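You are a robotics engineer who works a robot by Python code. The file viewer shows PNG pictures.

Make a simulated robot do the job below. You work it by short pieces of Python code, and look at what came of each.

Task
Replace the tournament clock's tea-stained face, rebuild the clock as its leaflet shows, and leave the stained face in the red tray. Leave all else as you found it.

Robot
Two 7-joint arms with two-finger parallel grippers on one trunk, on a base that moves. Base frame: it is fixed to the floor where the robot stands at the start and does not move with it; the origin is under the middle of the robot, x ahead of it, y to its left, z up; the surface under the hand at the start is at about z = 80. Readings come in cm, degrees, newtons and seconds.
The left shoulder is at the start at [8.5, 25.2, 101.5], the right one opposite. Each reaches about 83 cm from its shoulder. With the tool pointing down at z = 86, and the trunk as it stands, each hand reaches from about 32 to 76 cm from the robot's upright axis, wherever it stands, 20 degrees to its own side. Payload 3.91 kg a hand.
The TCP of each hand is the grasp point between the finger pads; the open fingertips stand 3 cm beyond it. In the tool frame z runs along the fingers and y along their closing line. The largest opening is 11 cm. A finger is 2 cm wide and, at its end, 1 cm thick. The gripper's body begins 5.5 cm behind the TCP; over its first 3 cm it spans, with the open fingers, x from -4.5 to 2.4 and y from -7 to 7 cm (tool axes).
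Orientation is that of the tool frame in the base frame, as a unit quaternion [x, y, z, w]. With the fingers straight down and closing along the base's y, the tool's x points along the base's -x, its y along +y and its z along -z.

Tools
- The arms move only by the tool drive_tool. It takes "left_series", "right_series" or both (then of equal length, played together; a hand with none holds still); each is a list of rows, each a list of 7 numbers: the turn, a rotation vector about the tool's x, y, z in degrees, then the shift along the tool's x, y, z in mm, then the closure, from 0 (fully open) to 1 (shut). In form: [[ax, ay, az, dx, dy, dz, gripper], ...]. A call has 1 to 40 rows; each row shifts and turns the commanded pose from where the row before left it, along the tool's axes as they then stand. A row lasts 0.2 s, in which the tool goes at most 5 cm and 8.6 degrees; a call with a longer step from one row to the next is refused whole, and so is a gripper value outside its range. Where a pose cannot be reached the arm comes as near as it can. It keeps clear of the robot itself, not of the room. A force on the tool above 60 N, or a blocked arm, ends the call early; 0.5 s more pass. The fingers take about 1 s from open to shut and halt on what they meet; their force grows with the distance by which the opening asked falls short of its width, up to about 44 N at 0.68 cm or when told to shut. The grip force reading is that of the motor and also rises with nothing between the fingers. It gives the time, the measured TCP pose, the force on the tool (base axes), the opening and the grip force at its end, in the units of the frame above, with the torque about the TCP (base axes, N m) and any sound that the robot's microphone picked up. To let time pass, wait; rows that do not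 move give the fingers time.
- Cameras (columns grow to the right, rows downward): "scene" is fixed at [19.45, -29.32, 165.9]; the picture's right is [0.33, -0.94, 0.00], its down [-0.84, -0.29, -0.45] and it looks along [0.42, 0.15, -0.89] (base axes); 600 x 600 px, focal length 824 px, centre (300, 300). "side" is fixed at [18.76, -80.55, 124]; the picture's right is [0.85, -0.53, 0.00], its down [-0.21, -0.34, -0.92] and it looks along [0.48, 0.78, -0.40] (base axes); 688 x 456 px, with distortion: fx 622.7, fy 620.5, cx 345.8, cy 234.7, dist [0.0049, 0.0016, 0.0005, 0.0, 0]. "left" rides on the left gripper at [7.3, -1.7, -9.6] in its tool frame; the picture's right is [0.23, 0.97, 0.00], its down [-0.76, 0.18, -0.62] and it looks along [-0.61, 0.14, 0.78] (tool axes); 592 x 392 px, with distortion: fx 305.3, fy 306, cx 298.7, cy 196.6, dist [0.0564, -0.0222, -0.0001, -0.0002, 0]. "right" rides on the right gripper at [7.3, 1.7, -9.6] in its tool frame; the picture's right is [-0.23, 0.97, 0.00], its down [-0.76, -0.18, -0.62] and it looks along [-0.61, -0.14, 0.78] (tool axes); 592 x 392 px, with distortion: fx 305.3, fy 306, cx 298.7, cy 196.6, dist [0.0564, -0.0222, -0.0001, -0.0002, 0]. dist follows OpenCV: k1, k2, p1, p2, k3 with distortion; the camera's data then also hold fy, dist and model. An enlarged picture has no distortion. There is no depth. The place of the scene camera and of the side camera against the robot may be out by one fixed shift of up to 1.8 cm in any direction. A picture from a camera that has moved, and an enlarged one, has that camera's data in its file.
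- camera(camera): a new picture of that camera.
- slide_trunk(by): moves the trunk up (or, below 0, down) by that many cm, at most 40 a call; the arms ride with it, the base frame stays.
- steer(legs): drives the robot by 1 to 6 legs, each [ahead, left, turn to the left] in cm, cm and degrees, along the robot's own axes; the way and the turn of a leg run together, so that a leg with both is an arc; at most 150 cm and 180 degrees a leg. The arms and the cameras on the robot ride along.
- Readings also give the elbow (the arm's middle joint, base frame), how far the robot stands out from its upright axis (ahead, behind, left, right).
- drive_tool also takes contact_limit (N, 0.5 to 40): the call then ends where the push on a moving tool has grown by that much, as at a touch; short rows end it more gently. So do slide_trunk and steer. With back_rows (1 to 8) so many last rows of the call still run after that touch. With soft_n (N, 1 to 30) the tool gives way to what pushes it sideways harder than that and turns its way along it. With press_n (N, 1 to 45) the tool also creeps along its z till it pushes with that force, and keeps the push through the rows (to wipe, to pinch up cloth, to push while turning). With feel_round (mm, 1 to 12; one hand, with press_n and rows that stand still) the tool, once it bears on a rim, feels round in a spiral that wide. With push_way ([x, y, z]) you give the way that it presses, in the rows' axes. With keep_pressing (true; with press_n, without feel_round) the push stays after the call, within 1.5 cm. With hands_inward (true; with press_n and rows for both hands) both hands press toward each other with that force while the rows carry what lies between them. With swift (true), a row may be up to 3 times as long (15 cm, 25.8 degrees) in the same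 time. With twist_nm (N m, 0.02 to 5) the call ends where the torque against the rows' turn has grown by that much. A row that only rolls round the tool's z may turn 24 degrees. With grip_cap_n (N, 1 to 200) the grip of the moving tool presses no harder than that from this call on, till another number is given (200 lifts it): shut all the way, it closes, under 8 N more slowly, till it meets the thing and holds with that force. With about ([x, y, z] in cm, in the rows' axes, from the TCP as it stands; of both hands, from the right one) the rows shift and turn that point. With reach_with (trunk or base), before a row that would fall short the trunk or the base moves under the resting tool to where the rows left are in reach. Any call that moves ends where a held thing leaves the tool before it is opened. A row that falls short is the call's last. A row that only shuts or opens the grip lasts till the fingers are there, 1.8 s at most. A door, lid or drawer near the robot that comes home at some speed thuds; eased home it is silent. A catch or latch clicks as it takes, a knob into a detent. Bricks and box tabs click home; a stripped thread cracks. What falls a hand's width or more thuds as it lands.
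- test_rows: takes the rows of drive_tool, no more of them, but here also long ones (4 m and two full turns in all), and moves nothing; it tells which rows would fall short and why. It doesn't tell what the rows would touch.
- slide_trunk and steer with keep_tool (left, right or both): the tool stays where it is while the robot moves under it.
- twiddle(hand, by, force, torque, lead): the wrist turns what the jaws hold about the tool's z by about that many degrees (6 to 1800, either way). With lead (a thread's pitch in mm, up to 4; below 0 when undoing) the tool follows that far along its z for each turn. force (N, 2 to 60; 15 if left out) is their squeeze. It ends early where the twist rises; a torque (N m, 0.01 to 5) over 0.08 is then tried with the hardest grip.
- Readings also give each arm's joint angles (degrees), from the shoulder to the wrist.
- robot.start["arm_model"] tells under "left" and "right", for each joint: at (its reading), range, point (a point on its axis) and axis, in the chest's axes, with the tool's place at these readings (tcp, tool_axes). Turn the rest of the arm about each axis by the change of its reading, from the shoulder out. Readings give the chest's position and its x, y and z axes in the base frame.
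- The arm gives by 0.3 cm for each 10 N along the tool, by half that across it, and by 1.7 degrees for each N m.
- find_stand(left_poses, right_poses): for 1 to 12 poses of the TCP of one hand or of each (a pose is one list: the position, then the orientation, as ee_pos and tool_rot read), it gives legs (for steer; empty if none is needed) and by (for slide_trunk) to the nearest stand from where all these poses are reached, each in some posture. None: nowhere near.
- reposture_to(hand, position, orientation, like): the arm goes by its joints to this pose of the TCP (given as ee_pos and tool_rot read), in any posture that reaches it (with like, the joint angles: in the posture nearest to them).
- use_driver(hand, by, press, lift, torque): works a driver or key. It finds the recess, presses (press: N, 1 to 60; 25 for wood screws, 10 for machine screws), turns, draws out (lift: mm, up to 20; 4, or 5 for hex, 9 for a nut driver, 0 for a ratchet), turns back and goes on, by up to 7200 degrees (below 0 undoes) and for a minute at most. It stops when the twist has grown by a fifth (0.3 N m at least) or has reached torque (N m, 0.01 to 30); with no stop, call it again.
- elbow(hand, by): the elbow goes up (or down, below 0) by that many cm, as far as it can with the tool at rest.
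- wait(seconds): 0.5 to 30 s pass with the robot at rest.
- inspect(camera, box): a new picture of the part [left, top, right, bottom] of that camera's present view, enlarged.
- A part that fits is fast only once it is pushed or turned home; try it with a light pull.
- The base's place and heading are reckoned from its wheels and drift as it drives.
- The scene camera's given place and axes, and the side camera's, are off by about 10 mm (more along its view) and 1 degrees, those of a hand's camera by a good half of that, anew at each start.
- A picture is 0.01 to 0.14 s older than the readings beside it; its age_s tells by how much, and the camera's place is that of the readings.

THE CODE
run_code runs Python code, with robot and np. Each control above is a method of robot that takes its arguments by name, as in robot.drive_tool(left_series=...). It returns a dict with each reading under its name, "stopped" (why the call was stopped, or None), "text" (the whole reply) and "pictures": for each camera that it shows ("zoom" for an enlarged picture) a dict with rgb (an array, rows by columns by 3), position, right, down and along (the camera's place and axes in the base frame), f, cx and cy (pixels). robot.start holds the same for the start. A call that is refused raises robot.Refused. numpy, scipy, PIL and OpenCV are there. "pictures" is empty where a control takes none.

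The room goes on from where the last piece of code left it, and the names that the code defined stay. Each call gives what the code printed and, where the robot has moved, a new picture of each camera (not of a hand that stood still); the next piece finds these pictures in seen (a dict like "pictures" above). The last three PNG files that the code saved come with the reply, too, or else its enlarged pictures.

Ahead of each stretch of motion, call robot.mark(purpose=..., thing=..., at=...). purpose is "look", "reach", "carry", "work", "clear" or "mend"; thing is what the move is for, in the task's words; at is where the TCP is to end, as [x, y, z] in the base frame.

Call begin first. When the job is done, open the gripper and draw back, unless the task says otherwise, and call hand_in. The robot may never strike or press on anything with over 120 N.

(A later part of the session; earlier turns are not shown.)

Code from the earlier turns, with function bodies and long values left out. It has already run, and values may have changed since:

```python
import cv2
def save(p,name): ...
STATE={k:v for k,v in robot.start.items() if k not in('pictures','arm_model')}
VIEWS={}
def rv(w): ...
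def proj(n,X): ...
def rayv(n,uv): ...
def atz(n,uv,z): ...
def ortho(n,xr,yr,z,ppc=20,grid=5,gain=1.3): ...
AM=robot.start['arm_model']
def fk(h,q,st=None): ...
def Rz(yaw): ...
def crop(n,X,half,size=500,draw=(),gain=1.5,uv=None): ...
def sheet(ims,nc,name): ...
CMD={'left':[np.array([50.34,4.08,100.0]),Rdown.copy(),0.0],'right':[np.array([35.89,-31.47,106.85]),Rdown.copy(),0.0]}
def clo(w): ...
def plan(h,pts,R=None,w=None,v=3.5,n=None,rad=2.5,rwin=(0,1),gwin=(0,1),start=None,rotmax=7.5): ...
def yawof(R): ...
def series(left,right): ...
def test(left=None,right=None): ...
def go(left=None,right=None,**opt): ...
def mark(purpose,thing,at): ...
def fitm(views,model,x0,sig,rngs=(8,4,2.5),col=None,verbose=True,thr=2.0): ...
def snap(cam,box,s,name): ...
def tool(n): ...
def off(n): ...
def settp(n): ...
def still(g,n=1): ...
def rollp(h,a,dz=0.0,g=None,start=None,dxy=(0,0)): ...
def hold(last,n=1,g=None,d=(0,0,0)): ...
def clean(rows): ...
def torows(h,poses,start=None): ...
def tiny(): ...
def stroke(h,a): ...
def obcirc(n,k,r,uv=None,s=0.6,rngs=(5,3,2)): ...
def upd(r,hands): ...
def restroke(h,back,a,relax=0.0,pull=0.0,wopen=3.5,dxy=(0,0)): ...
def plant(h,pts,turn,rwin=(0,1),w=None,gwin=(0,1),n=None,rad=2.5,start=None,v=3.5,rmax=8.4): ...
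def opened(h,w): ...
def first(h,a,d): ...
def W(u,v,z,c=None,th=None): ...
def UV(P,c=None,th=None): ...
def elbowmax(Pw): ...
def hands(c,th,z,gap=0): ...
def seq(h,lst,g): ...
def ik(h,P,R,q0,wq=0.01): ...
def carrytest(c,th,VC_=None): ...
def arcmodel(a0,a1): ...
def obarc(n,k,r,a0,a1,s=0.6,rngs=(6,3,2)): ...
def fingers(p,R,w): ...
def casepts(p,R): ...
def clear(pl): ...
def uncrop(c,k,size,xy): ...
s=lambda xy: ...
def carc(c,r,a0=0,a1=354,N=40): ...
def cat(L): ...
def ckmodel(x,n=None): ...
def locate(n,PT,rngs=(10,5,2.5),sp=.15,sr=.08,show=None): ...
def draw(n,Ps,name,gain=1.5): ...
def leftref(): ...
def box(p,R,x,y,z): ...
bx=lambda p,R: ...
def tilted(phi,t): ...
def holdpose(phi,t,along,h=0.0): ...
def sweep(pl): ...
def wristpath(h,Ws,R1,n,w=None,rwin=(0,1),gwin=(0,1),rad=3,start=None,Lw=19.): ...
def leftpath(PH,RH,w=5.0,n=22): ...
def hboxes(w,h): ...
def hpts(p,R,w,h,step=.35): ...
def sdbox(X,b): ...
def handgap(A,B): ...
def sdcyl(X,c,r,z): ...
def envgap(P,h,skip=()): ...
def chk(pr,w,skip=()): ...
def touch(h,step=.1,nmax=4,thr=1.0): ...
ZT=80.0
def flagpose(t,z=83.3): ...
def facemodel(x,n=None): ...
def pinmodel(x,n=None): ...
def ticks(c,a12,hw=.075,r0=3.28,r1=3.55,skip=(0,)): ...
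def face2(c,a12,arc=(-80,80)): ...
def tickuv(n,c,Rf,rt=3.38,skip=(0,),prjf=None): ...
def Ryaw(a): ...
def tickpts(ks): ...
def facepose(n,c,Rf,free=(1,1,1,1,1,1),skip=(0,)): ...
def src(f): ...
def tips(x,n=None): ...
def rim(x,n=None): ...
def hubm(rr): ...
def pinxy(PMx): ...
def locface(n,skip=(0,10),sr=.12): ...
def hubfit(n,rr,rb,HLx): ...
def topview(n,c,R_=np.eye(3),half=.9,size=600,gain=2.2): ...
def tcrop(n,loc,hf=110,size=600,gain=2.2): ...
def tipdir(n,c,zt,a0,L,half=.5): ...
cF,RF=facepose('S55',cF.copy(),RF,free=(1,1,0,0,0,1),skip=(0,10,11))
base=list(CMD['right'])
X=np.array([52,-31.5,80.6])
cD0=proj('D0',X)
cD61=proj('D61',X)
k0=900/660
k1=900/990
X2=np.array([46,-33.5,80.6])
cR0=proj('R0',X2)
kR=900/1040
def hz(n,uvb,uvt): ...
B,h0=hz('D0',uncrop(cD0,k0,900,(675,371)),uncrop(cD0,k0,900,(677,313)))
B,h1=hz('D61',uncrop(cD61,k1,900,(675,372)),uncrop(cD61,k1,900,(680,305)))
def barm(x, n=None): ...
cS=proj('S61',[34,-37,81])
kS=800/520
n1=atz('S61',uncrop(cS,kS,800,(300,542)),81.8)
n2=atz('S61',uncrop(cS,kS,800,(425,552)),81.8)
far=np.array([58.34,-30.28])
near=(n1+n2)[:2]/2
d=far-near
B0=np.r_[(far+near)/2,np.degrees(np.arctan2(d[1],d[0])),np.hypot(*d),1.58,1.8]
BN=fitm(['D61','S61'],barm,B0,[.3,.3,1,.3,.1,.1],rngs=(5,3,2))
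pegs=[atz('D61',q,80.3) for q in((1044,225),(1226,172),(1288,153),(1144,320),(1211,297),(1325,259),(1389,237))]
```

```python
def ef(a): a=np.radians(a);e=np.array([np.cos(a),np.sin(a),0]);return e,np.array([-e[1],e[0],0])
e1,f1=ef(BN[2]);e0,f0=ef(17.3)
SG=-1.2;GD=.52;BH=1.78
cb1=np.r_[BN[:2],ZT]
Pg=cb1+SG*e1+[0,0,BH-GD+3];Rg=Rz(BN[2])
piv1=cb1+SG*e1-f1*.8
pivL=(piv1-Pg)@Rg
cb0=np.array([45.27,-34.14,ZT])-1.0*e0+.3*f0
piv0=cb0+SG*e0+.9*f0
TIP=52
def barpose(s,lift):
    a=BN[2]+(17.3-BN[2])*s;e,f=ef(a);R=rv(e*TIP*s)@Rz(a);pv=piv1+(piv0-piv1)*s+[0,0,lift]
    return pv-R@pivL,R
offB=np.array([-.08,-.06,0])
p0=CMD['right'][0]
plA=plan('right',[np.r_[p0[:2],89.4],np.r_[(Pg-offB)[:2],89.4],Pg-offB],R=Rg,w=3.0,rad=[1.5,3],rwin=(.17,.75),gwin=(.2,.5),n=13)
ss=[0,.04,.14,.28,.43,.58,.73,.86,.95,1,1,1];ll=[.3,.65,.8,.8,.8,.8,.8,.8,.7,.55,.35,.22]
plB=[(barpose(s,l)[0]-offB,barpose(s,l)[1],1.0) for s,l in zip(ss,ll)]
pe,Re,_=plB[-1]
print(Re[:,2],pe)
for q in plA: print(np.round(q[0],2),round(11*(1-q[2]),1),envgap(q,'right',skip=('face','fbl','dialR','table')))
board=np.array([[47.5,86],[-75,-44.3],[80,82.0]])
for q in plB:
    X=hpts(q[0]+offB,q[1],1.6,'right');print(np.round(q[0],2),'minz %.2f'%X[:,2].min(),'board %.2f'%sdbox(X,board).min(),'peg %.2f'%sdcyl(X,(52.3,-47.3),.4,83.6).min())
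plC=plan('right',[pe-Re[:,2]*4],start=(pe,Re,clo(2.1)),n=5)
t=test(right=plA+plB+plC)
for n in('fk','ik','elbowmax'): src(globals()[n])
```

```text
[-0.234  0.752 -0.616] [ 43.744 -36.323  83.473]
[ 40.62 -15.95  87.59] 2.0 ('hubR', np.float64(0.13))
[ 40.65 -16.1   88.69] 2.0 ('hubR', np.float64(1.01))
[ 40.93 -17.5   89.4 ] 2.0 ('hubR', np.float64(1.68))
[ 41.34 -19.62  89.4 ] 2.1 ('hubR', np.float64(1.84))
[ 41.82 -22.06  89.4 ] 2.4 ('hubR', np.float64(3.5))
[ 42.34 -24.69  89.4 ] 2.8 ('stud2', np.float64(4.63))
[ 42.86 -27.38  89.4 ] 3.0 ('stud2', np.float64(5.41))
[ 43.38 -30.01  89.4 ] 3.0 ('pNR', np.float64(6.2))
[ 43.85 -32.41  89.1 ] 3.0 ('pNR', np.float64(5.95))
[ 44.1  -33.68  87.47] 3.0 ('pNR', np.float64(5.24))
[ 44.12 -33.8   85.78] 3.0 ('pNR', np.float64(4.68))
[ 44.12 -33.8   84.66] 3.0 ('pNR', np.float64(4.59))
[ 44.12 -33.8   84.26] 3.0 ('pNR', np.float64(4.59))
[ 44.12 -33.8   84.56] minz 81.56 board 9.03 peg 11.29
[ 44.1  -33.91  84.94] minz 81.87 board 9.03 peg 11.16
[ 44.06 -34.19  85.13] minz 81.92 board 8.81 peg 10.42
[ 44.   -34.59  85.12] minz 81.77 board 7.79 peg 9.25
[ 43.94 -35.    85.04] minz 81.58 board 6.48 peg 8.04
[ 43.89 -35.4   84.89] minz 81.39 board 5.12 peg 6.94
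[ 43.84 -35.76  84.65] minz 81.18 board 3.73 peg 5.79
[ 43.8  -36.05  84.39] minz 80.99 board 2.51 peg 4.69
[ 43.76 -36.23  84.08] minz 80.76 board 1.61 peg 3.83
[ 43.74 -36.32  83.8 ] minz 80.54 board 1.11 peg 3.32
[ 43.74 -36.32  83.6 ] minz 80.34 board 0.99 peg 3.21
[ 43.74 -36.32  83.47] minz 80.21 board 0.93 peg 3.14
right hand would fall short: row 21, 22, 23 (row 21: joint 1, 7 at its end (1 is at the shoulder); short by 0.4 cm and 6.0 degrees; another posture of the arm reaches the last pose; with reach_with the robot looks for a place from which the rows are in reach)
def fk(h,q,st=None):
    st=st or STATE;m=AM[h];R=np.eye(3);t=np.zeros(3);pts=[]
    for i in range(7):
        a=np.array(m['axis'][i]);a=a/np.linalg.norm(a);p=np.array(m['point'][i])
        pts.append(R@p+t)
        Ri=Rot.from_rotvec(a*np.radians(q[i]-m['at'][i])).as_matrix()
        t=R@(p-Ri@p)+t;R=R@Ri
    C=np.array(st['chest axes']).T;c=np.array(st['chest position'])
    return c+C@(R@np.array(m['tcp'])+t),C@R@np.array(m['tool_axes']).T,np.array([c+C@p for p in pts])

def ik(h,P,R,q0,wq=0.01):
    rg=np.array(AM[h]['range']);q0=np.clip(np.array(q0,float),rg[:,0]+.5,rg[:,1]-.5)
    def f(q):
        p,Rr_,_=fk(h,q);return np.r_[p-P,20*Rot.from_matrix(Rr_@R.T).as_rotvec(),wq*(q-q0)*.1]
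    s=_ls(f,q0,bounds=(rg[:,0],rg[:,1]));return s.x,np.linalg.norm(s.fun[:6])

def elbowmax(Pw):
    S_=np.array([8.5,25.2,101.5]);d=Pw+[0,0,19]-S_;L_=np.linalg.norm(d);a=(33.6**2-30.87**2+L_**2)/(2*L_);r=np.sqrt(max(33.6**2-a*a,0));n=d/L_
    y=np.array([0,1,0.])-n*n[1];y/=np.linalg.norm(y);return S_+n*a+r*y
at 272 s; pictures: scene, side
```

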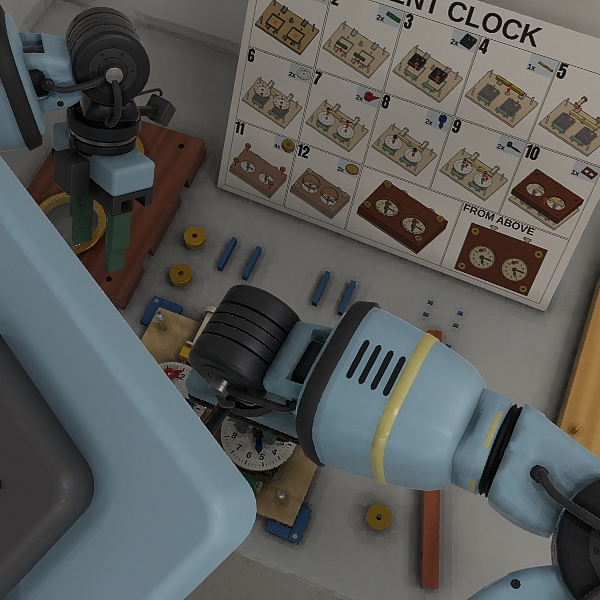

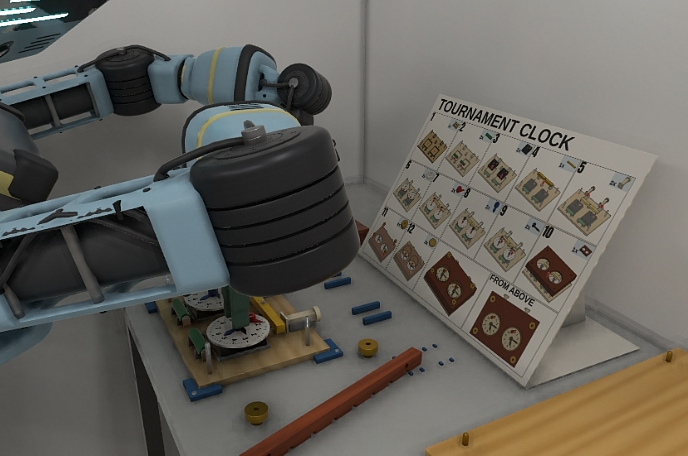

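```python
print(AM['right']['range'])
q0=np.array(STATE['right_joint angles'])
def mkbar(yawadd,beta,tip=52,sg=SG):
    Rg_=rv(f1*beta)@Rz(BN[2]+yawadd)
    tipc=cb1+sg*e1+[0,0,BH-GD];Pg_=tipc-3*Rg_[:,2]
    pv1=cb1+sg*e1-f1*.8;pv0=cb0+sg*e0+.9*f0
    def bp(s,lift):
        a=BN[2]+(17.3-BN[2])*s;e,f=ef(a);Rr=rv(e*tip*s)@rv([0,0,a-BN[2]]);pv=pv1+(pv0-pv1)*s+[0,0,lift]
        return pv+Rr@(Pg_-pv1),Rr@Rg_
    return Pg_,Rg_,bp
for ya,be in((0,0),(0,-15),(0,15),(0,-25),(0,25),(-180,0)):
    Pg_,Rg_,bp=mkbar(ya,be);q=q0.copy()
    if ya: q[6]+=150
    q,e=ik('right',Pg_,Rg_,q);out=[(np.round(q),round(e,2))]
    for s in np.linspace(.1,1,10): q,e=ik('right',*bp(s,.5),q)
    print(ya,be,out,np.round(q),round(e,2),np.round(fk('right',q)[2][[3,5]],1).tolist())
```

```text
[[-66.0, 170.0], [-23.0, 147.0], [-147.0, 147.0], [2.0, 144.0], [-164.0, 164.0], [-115.0, 115.0], [-172.0, 172.0]]
0 0 [(array([ -36.,  110.,   70.,  121.,  -85.,   85., -144.]), np.float64(0.0))] [ -66.  102.   96.  100.  -46.   84. -172.] 3.65 [[18.2, -57.1, 100.2], [47.7, -48.4, 97.9]]
0 -15 [(array([ -36.,  100.,   71.,  132.,  -97.,   76., -141.]), np.float64(0.0))] [ -66.   93.   94.  110.  -48.   67. -172.] 3.67 [[13.0, -58.3, 101.1], [42.2, -49.1, 97.7]]
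0 15 [(array([ -38.,  119.,   70.,  110.,  -76.,   95., -147.]), np.float64(0.0))] [ -66.  111.   97.   91.  -46.   99. -172.] 3.72 [[23.2, -55.1, 99.3], [52.8, -46.4, 97.3]]
0 -25 [(array([ -38.,   94.,   71.,  138., -106.,   68., -140.]), np.float64(0.0))] [  24.   64.   18.  111.  -62.   78. -172.] 0.0 [[8.8, -55.6, 87.9], [38.8, -51.9, 94.2]]
0 25 [(array([ -41.,  125.,   70.,  102.,  -71.,  102., -149.]), np.float64(0.0))] [ -66.  117.   96.   85.  -45.  108. -172.] 3.87 [[26.2, -53.4, 98.7], [55.7, -44.6, 96.4]]
-180 0 [(array([-35., 110.,  70., 121., -85.,  85.,  36.]), np.float64(0.0))] [-49. 103.  71.  95. -37.  82.  -9.] 0.0 [[18.6, -57.0, 102.0], [48.1, -50.7, 95.5]]
at 272 s; pictures: none, as the robot has not moved
```

```python
Pg,Rg,bp=mkbar(-180,0)
p0=CMD['right'][0];turn=BN[2]-180-yawof(CMD['right'][1])
plA=plant('right',[np.r_[p0[:2],90.0],np.r_[(Pg-offB)[:2],90.0],Pg-offB],turn,rwin=(.16,.92),w=3.0,gwin=(.2,.5),n=26,rad=[2,4])
plB=[(bp(s,l)[0]-offB,bp(s,l)[1],1.0) for s,l in zip(ss,ll)]
pe,Re,_=plB[-1]
for q in plA: print(np.round(q[0],2),round(yawof(q[1])),round(11*(1-q[2]),1),envgap(q,'right',skip=('face','fbl','dialR','table')),handgap(CMD['left'],q))
for q in plB:
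    X=hpts(q[0]+offB,q[1],1.6,'right');print(np.round(q[0],2),'minz %.2f'%X[:,2].min(),'board %.2f'%sdbox(X,board).min(),'peg %.2f'%sdcyl(X,(52.3,-47.3),.4,83.6).min())
t=test(right=plA+plB)
```

```text
[ 40.62 -15.95  87.29] -3 2.0 ('hubR', np.float64(0.13)) (np.float64(14.75), 10)
[ 40.62 -15.95  87.57] -3 2.0 ('hubR', np.float64(0.13)) (np.float64(14.81), 10)
[ 40.62 -15.95  88.03] -3 2.0 ('hubR', np.float64(0.34)) (np.float64(14.91), 10)
[ 40.63 -16.02  88.64] -3 2.0 ('hubR', np.float64(0.94)) (np.float64(15.1), 10)
[ 40.69 -16.3   89.33] -7 2.0 ('hubR', np.float64(1.61)) (np.float64(15.51), 6)
[ 40.82 -16.98  89.85] -16 2.0 ('hubR', np.float64(2.13)) (np.float64(16.02), 6)
[ 41.01 -17.94  90.  ] -24 2.0 ('hubR', np.float64(2.28)) (np.float64(16.86), 6)
[ 41.22 -19.01  90.  ] -32 2.0 ('hubR', np.float64(2.33)) (np.float64(17.91), 6)
[ 41.45 -20.16  90.  ] -40 2.2 ('hubR', np.float64(2.84)) (np.float64(18.54), 6)
[ 41.69 -21.38  90.  ] -48 2.4 ('hubR', np.float64(3.82)) (np.float64(19.27), 6)
[ 41.94 -22.65  90.  ] -56 2.5 ('stud2', np.float64(3.74)) (np.float64(19.01), 9)
[ 42.19 -23.95  90.  ] -64 2.7 ('stud2', np.float64(4.02)) (np.float64(18.73), 9)
[ 42.45 -25.28  90.  ] -72 2.9 ('stud2', np.float64(4.19)) (np.float64(18.84), 9)
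[ 42.71 -26.61  90.  ] -80 3.0 ('stud2', np.float64(4.92)) (np.float64(19.2), 9)
[ 42.97 -27.94  90.  ] -89 3.0 ('pNR', np.float64(5.78)) (np.float64(19.84), 9)
[ 43.23 -29.24  90.  ] -97 3.0 ('pNR', np.float64(5.75)) (np.float64(20.91), 9)
[ 43.48 -30.51  89.97] -105 3.0 ('pNR', np.float64(5.81)) (np.float64(22.39), 9)
[ 43.71 -31.69  89.71] -113 3.0 ('pNR', np.float64(5.78)) (np.float64(23.61), 9)
[ 43.9  -32.68  89.12] -121 3.0 ('pNR', np.float64(5.56)) (np.float64(24.76), 9)
[ 44.03 -33.34  88.27] -129 3.0 ('pNR', np.float64(5.16)) (np.float64(25.93), 9)
[ 44.1  -33.66  87.34] -137 3.0 ('pNR', np.float64(4.75)) (np.float64(27.08), 9)
[ 44.12 -33.78  86.47] -145 3.0 ('pNR', np.float64(4.46)) (np.float64(28.24), 9)
[ 44.12 -33.8   85.71] -154 3.0 ('pNR', np.float64(4.37)) (np.float64(28.49), 10)
[ 44.12 -33.8   85.1 ] -162 3.0 ('pNR', np.float64(4.48)) (np.float64(28.53), 10)
[ 44.12 -33.8   84.64] -166 3.0 ('pNR', np.float64(4.59)) (np.float64(28.62), 10)
[ 44.12 -33.8   84.36] -166 3.0 ('pNR', np.float64(4.59)) (np.float64(28.6), 10)
[ 44.12 -33.8   84.26] -166 3.0 ('pNR', np.float64(4.59)) (np.float64(28.59), 10)
[ 44.12 -33.8   84.56] minz 81.56 board 9.03 peg 11.29
[ 44.1  -33.91  84.94] minz 81.87 board 9.03 peg 11.16
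[ 44.06 -34.19  85.13] minz 81.92 board 8.81 peg 10.42
[ 44.   -34.59  85.12] minz 81.77 board 7.79 peg 9.25
[ 43.94 -35.    85.04] minz 81.58 board 6.48 peg 8.04
[ 43.89 -35.4   84.89] minz 81.39 board 5.12 peg 6.94
[ 43.84 -35.76  84.65] minz 81.18 board 3.73 peg 5.79
[ 43.8  -36.05  84.39] minz 80.99 board 2.51 peg 4.69
[ 43.76 -36.23  84.08] minz 80.76 board 1.61 peg 3.83
[ 43.74 -36.32  83.8 ] minz 80.54 board 1.11 peg 3.32
[ 43.74 -36.32  83.6 ] minz 80.34 board 0.99 peg 3.21
[ 43.74 -36.32  83.47] minz 80.21 board 0.93 peg 3.14
every row is in reach
at 272 s; pictures: scene, side
```

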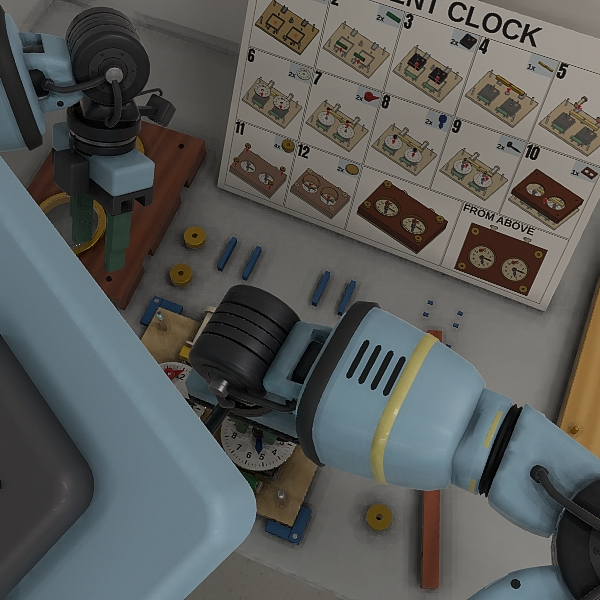

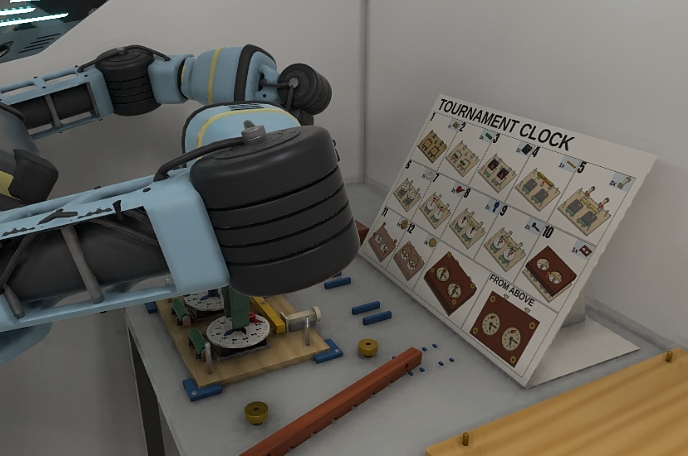

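```python
mark('mend','bar rolled over by my finger',Pg)
r=go(right=plA+hold(plA[-1],2))
snap('right',[130,0,480,260],4,'R63');settp('R63')
snap('scene',[120,280,380,560],6,'S63')
p,R=tool('R63')
def barside(x,n=None):
    P,T=barm(np.r_[x[0]*f1[:2]+BN[:2],x[1],BN[3],1.592,x[2]]);s=(P-p)@e1;m=(s>1.5)&(s<9)&(np.arange(len(P))<80);return P[m],T[m]
x=fitm(['R63'],barside,[0,BN[2],1.76],[.4,1,.05],rngs=(15,8,3));print('bar centre rel tool (lateral)',(cb1+x[0]*f1-p)@f1,'tool',p)
draw('R63',[barside(x)[0],fingers(p,R,3.0)],'a.png',gain=1.8)
sheet([crop('S63',W(-1.2,-1,83.4),480,1100,gain=1.6)],1,'b.png')
```

```text
t 277.7 stopped: None
  | right joints allow a turn about the tool's z of: [130.0, -200.0]
  right pos [ 44.06 -33.88  84.25] d [-0.06 -0.08 -0.01] yaw -165.5 drot [-0.01  0.11  0.16] F [0.4, 0.9, -0.5] T [-0.02, -0.03, 0.0] w 3.02 gf 0.0 elbow [22.03, -55.47, 107.44] q [-27.5, 111.7, 60.2, 121.2, -83.3, 81.7, 35.4]
  out [68.7, 31.8, 35.6, 62.6] chest [6.75, -0.12, 103.01] base [0.06, -0.07, 0.1]
  mean right [-0.18, 0.08, 0.21]
R63 cam-cmd [-0.16  -0.057 -0.06 ] [0.037 0.079 0.128] ee-cmd [-0.064 -0.079 -0.01 ]
 fit ['R63'] [ 0.007 14.302  1.767] n 12 med 0.22
bar centre rel tool (lateral) -0.0008014393107544533 tool [ 44.092 -33.841  84.255]
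at 278 s; pictures: scene, right, side, a.png, b.png
```

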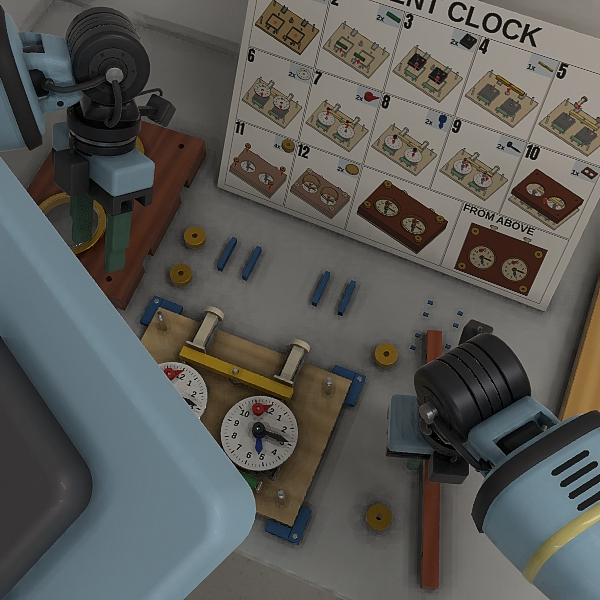

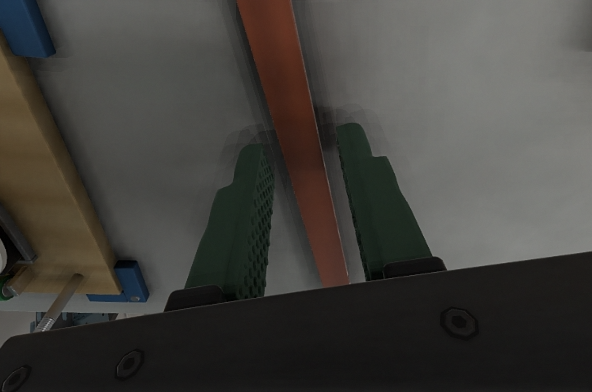

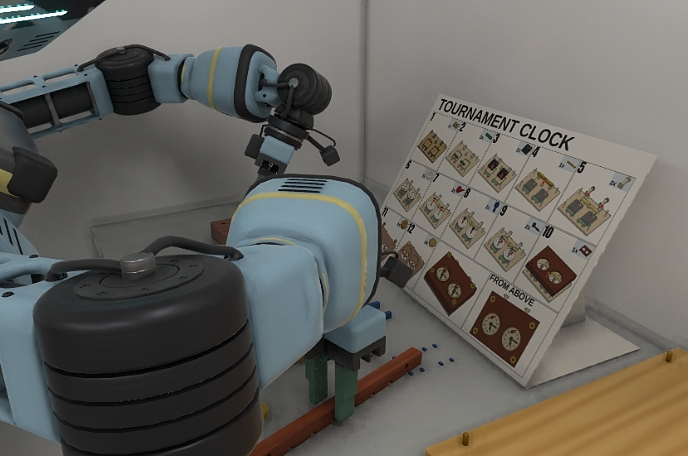

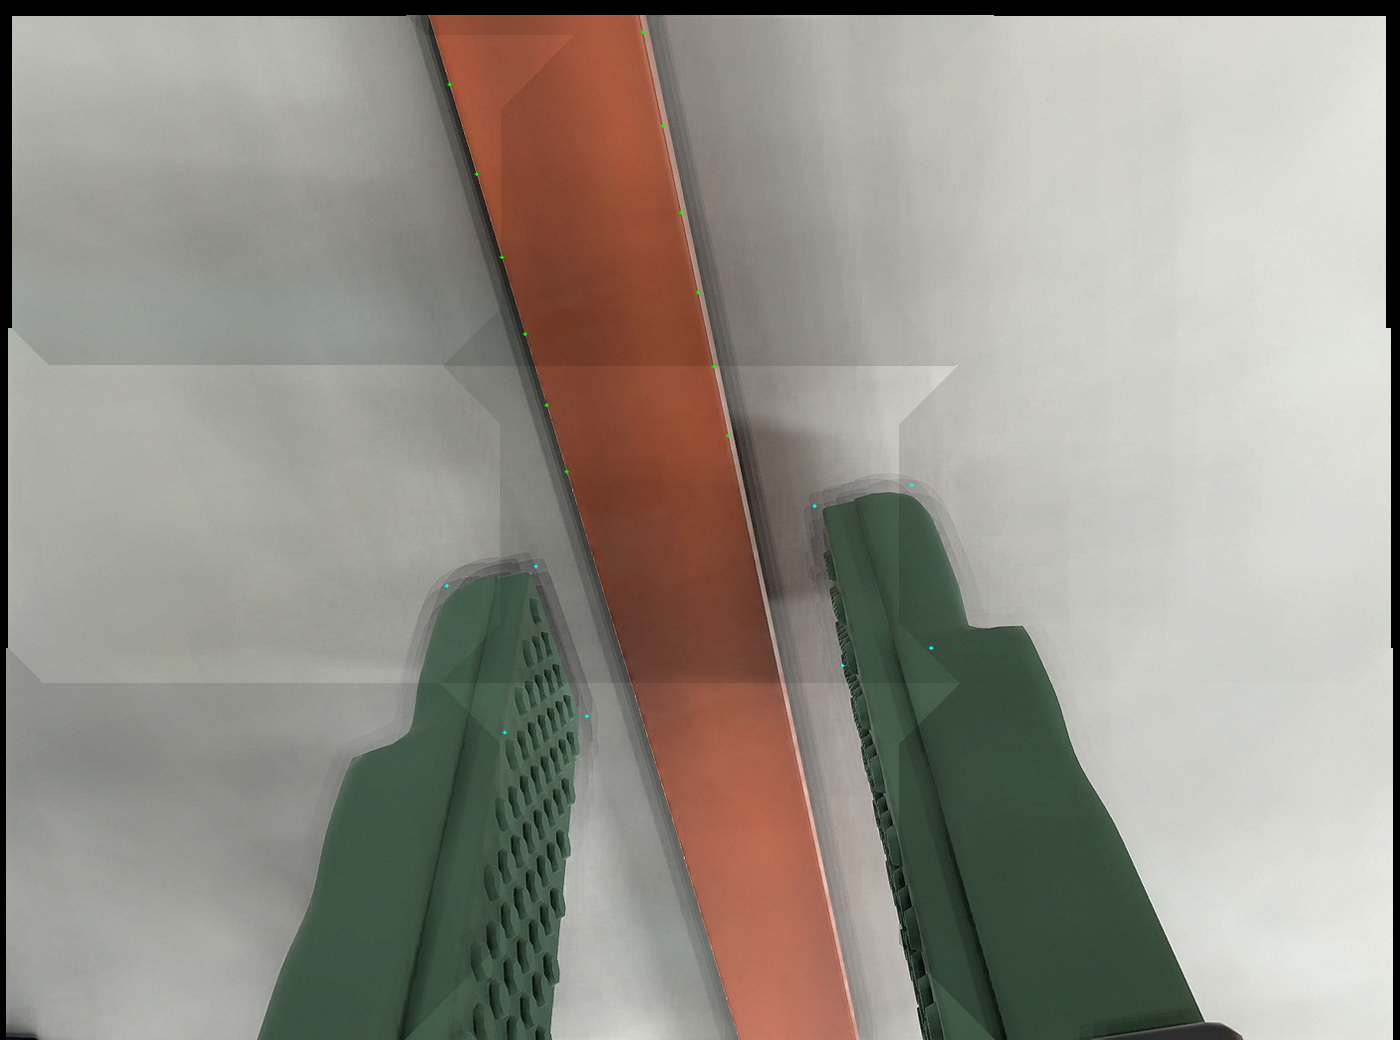

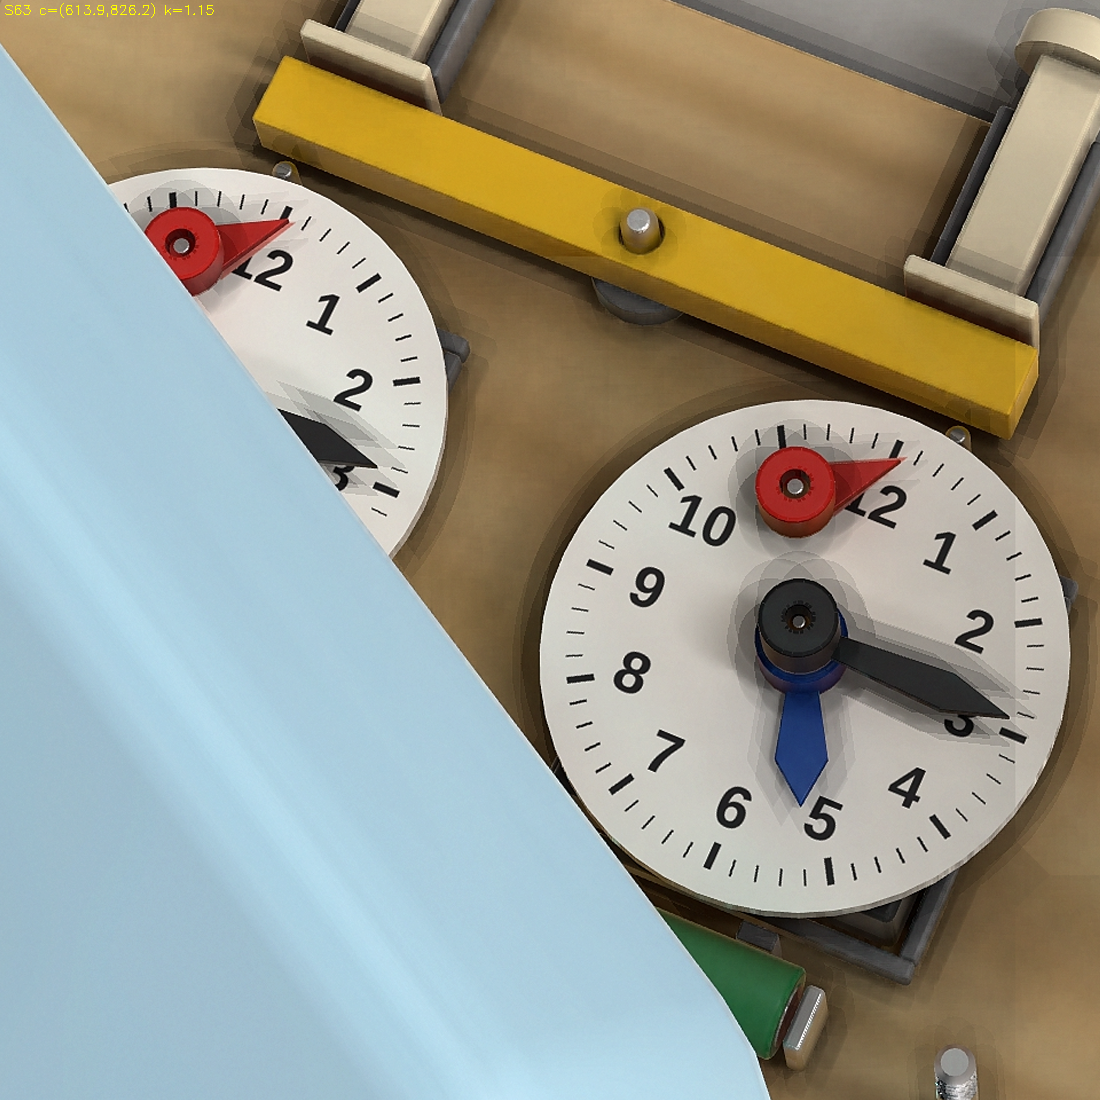

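```python
r=go(right=hold(CMD['right'],1,g=1.0)+hold(CMD['right'],1,g=1.0),grip_cap_n=22)
mark('mend','bar rolled over by my finger',plB[-1][0])
r=go(right=plB+hold(plB[-1],2),contact_limit=6)
snap('right',[130,0,480,260],4,'R64');settp('R64')
snap('scene',[390,280,490,600],5,'S64');snap('side',[220,320,460,456],6,'D64')
save(np.clip(VIEWS['R64']['rgb']*1.8,0,255).astype(np.uint8),'a.png')
save(np.clip(VIEWS['D64']['rgb']*1.5,0,255).astype(np.uint8),'b.png')
save(np.clip(VIEWS['S64']['rgb']*1.7,0,255).astype(np.uint8),'c.png')
```

```text
t 278.9 stopped: None
  | right joints allow a turn about the tool's z of: [130.0, -200.0]
  right pos [ 44.05 -33.89  84.25] d [-0.07 -0.09 -0.01] yaw -165.5 drot [-0.01  0.11  0.16] F [-0.2, -0.4, -0.4] T [0.0, -0.04, 0.02] w 1.5 gf 19.3 elbow [22.03, -55.47, 107.44] q [-27.5, 111.7, 60.2, 121.2, -83.3, 81.7, 35.4]
  out [68.7, 31.8, 35.6, 62.6] chest [6.75, -0.12, 103.01] base [0.06, -0.07, 0.1]
  mean right [0.14, 0.17, 0.05]
t 281.9 stopped: None
  | right joints allow a turn about the tool's z of: [190.0, -160.0]
  right pos [ 43.71 -36.3   83.66] d [-0.03  0.02  0.19] yaw -163.0 drot [-0.2  -0.12 -0.33] F [1.1, -0.4, -0.1] T [-0.01, 0.0, -0.02] w 1.5 gf 19.2 elbow [18.92, -57.18, 102.67] q [-39.6, 103.4, 60.9, 95.8, -35.0, 80.4, -10.7]
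  out [68.7, 31.9, 35.6, 63.5] chest [6.79, -0.05, 102.67] base [0.06, -0.07, 0.1]
  mean right [0.01, 0.17, -1.03]
R64 cam-cmd [ 0.017 -0.101  0.11 ] [-0.161 -0.056 -0.168] ee-cmd [-0.034  0.023  0.187]
at 282 s; pictures: scene, right, side, a.png, b.png, c.png
```

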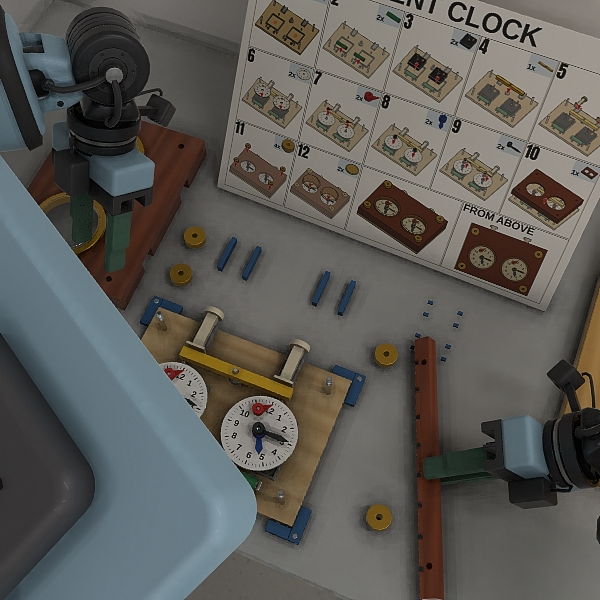

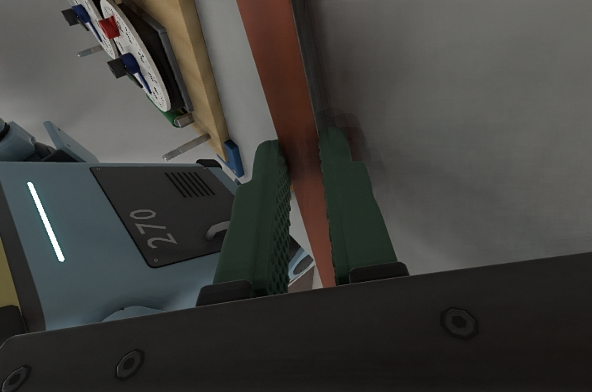

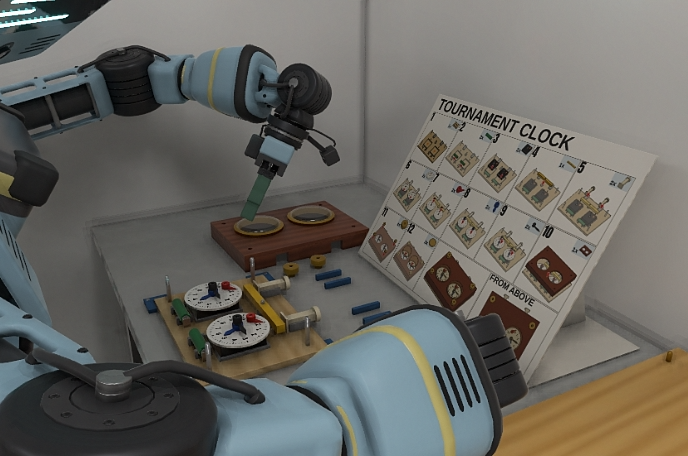

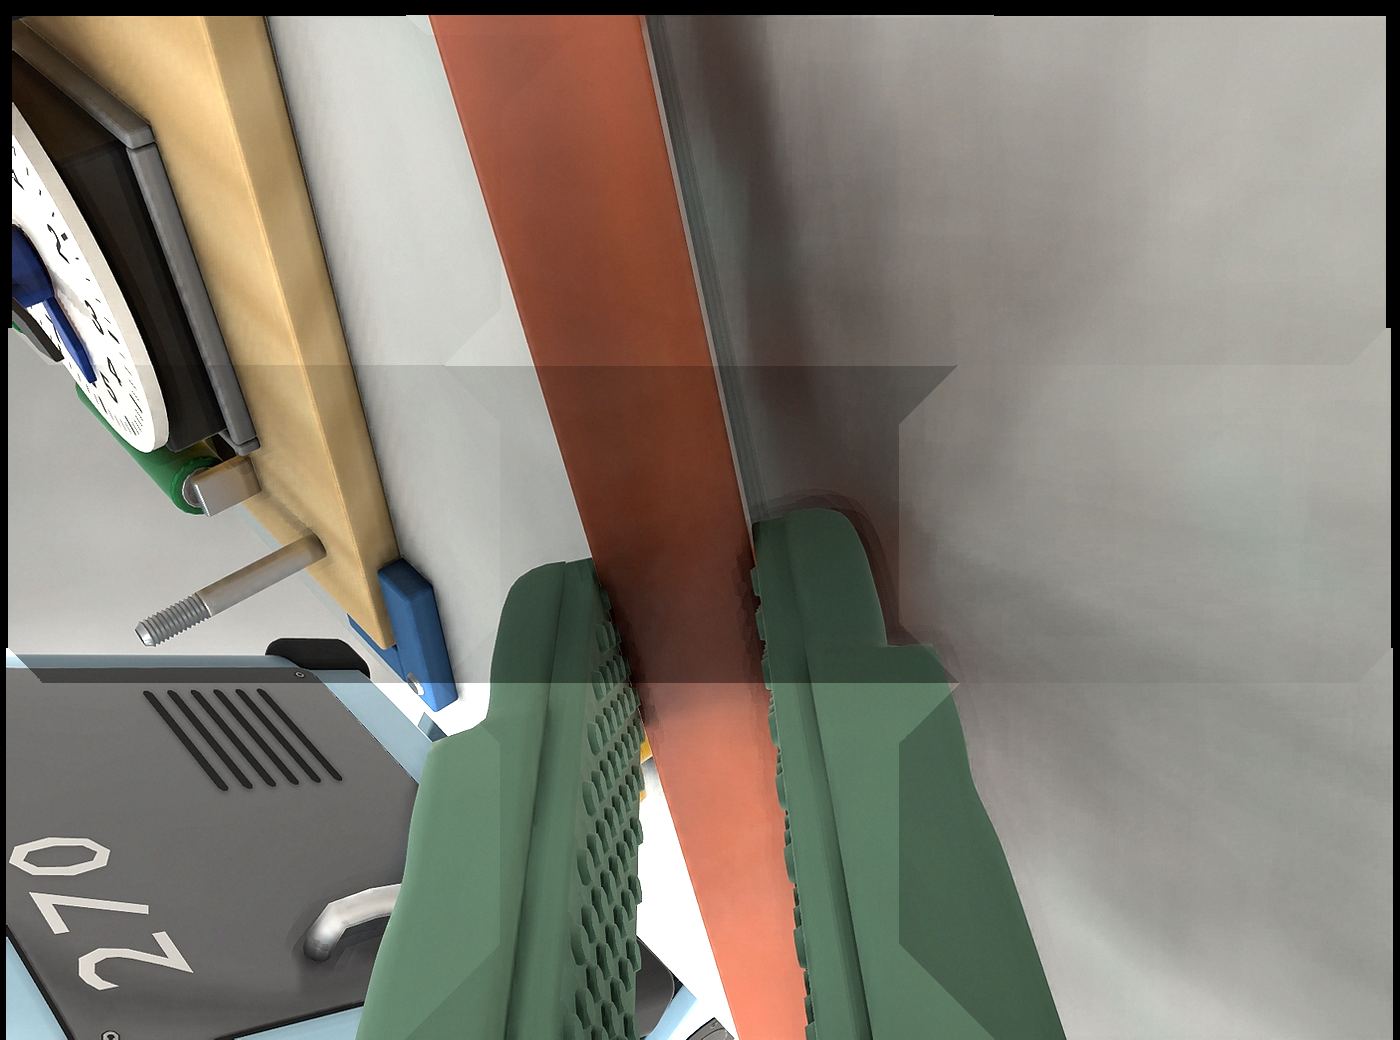

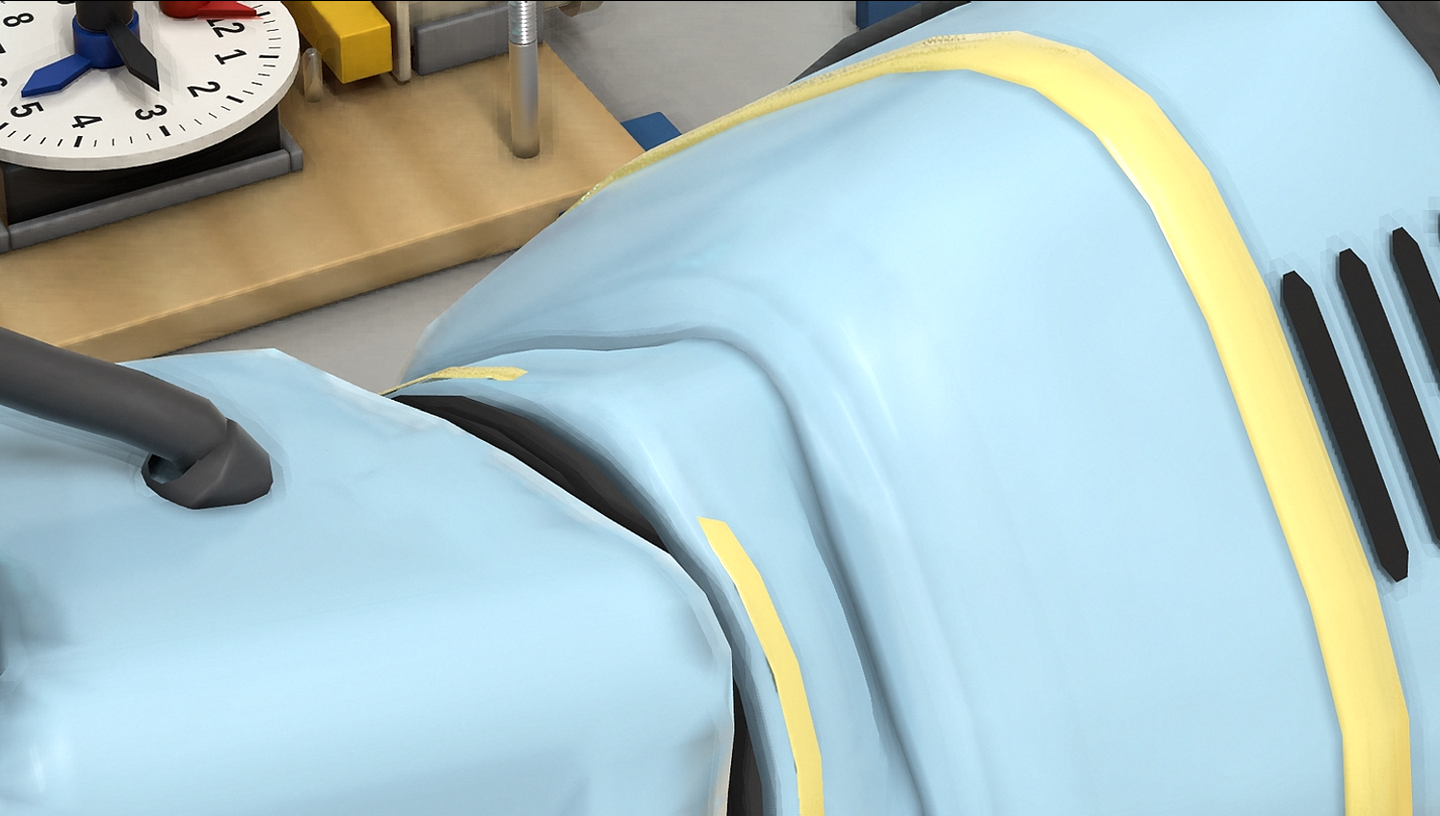

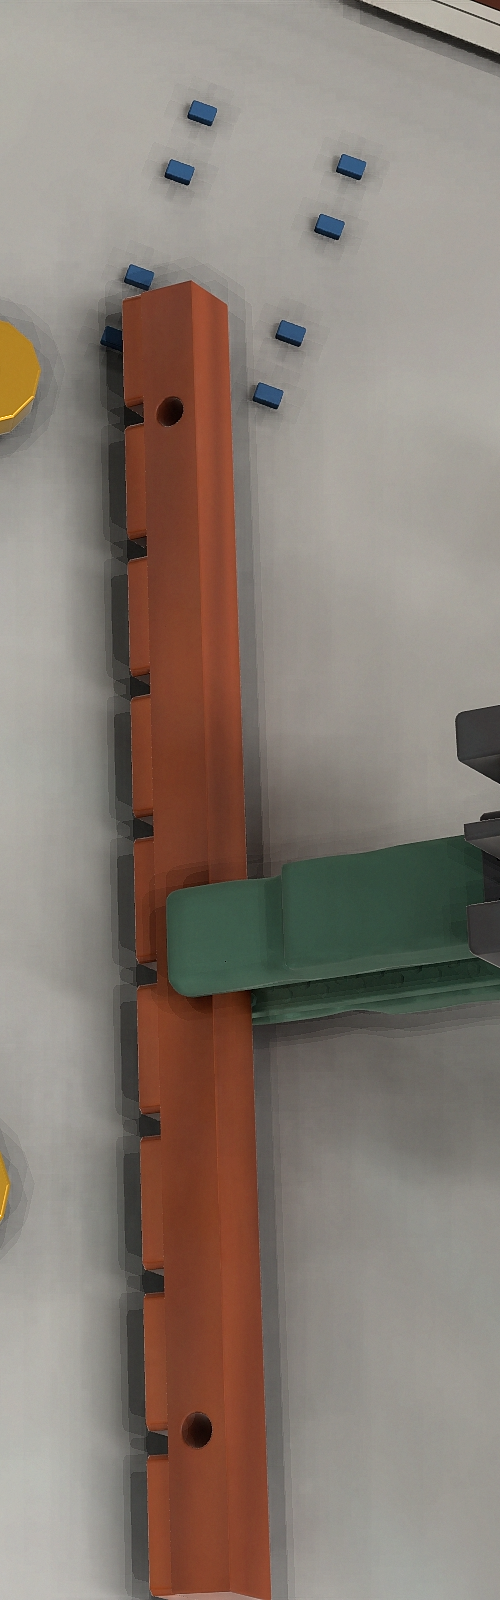

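```python
b=list(CMD['right']);zt=b[1][:,2]
r=go(right=hold(b,2,d=(0,0,-.16)),contact_limit=4)
b=list(CMD['right'])
op=opened('right',2.05)
pl=[(b[0]-zt*s,b[1],clo(2.05)) for s in(.1,.3,.55,.9,1.5,2.4,3.4,4.0,4.2)]
for q in pl[::4]:
    X=hpts(q[0]+offB,q[1],2.05,'right');print(np.round(q[0],2),'minz %.2f'%X[:,2].min(),'board %.2f'%sdbox(X,board).min(),'peg %.2f'%sdcyl(X,(52.3,-47.3),.4,83.6).min())
t=robot.test_rows(**series(None,op+pl));print(t['text'])
assert 'every row' in t['text']
r=go(right=op+pl,grip_cap_n=200)
snap('right',[130,0,480,260],4,'R65');settp('R65')
snap('scene',[390,280,490,600],5,'S65')
save(np.clip(VIEWS['S65']['rgb']*1.7,0,255).astype(np.uint8),'c.png')
```

```text
t 282.5 stopped: None
  | right joints allow a turn about the tool's z of: [190.0, -160.0]
  right pos [ 43.64 -36.31  83.42] d [-0.1   0.01  0.11] yaw -163.0 drot [-0.2  -0.12 -0.33] F [0.2, -0.1, -0.7] T [-0.03, 0.04, 0.02] w 1.5 gf 18.7 elbow [19.03, -57.17, 102.85] q [-39.8, 103.5, 60.7, 95.6, -34.9, 80.3, -11.1]
  out [68.7, 31.9, 35.6, 63.4] chest [6.79, -0.05, 102.67] base [0.06, -0.07, 0.1]
[ 43.77 -36.4   83.37] minz 79.93 board 0.83 peg 3.06
[ 44.1  -37.45  84.24] minz 80.79 board 1.13 peg 3.08
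[ 44.73 -39.48  85.9 ] minz 82.46 board 2.79 peg 3.07
every row is in reach
t 285.1 stopped: None
  | right joints allow a turn about the tool's z of: [190.0, -160.0]
  right pos [ 44.65 -39.47  85.88] d [-0.08  0.01 -0.02] yaw -163.0 drot [-0.2  -0.12 -0.33] F [0.0, -0.7, -0.2] T [-0.01, 0.02, 0.01] w 2.0 gf 0.0 elbow [18.81, -57.08, 103.52] q [-36.9, 103.7, 61.2, 89.3, -34.0, 87.5, -12.0]
  out [68.7, 31.9, 35.6, 64.0] chest [6.79, -0.05, 102.67] base [0.06, -0.07, 0.1]
R65 cam-cmd [-0.172 -0.014 -0.009] [-0.232 -0.148 -0.242] ee-cmd [-0.079  0.013 -0.019]
at 285 s; pictures: scene, right, side, c.png
```

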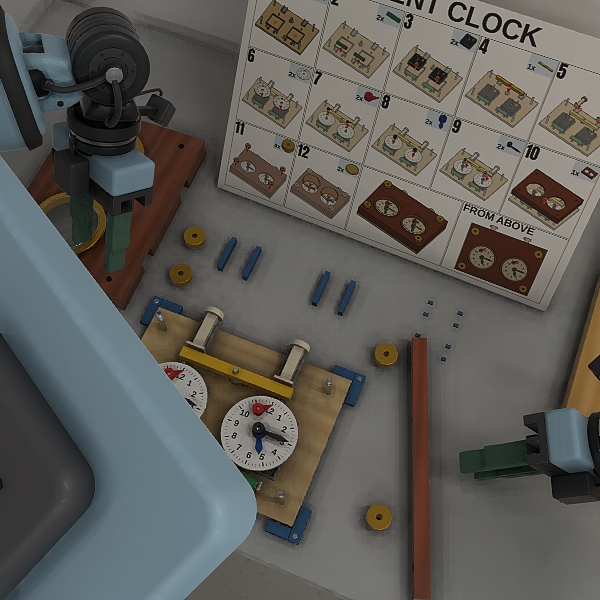

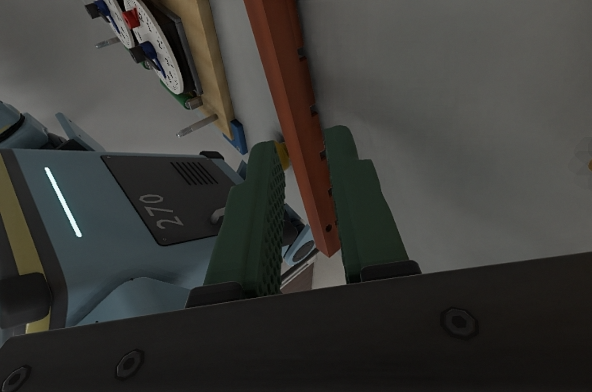

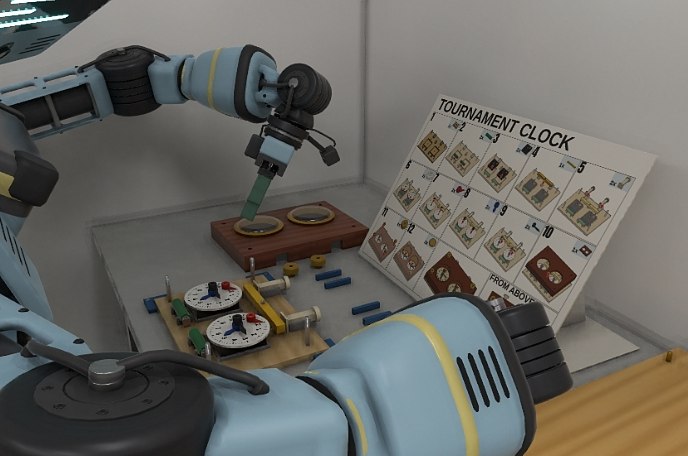

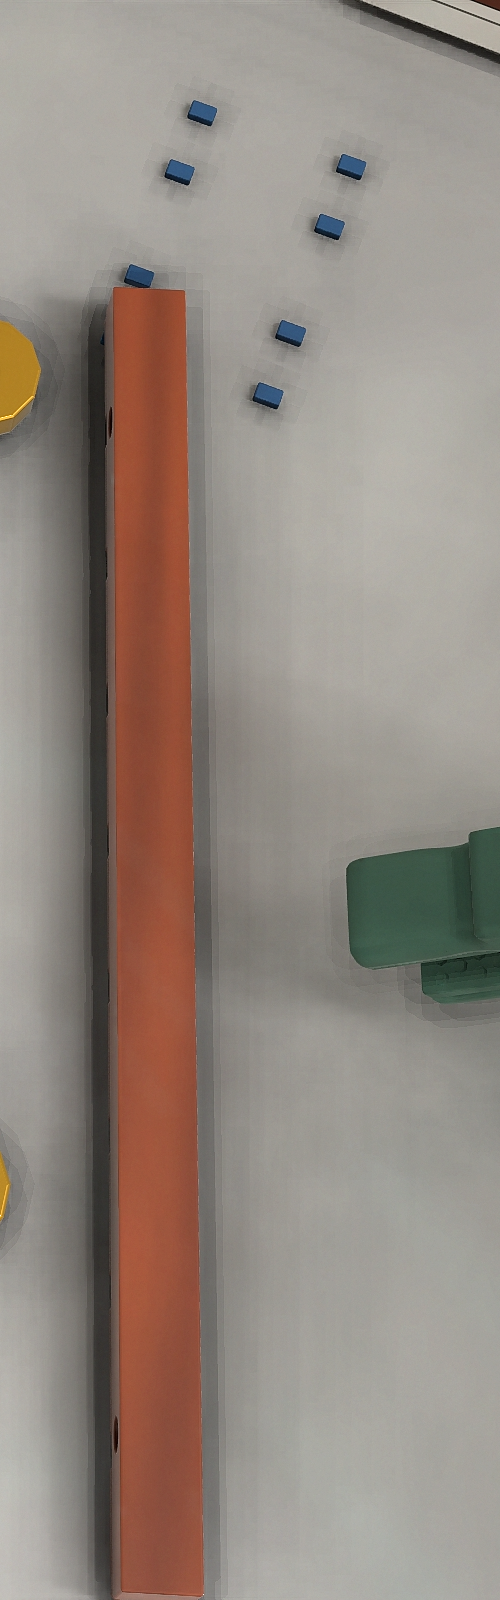

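```python
def barm2(x,n=None):
    # top rectangle: centre xy, dir, z centre, pitch (cm per half length), roll (deg)
    e,f=ef(x[2]);e=e+[0,0,x[4]/13.65];f=f+[0,0,np.radians(x[5])];c=np.r_[x[:2],ZT+x[3]];L,w=27.3,1.59
    s=np.linspace(-.48,.48,40)[:,None];t=np.linspace(-.35,.35,5)[:,None]
    P=[c+s*L*e+f*w/2,c+s*L*e-f*w/2,c+e*L/2+t*w*f,c-e*L/2+t*w*f];T=[np.tile(e,(40,1))]*2+[np.tile(f,(5,1))]*2
    return np.vstack(P),np.vstack(T)
a=atz('S65',(150,290),81.9);b_=atz('S65',(162,1594),81.8);print(a,b_)
d=(a-b_)[:2];x0=np.r_[(a+b_)[:2]/2,np.degrees(np.arctan2(d[1],d[0])),1.85,.08,0]
snap('right',[200,0,420,290],5,'R66');settp('R66')
B2=fitm(['S65'],barm2,x0,[.3,.3,1,.001,.001,.001],rngs=(4,2.5))
draw('R66',[barm2(B2)[0]],'a.png',gain=1.8)
sheet([crop('S65',[56.5,-29.5,81],130,700,gain=1.7,draw=[barm2(B2)[0]])],1,'b.png')
r=robot.camera(camera='left');save(np.clip(cv2.resize(r['pictures']['left']['rgb'],None,fx=2,fy=2)*1.5,0,255).astype(np.uint8),'c.png')
```

```text
[ 56.922 -28.855  81.9  ] [ 30.636 -36.495  81.8  ]
R66 cam-cmd [-0.172 -0.014 -0.009] [-0.232 -0.148 -0.242] ee-cmd [-0.079  0.013 -0.019]
 fit ['S65'] [ 43.735 -32.682  16.27    1.85    0.08   -0.   ] n 86 med 0.20
at 285 s; pictures: a.png, b.png, c.png
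```

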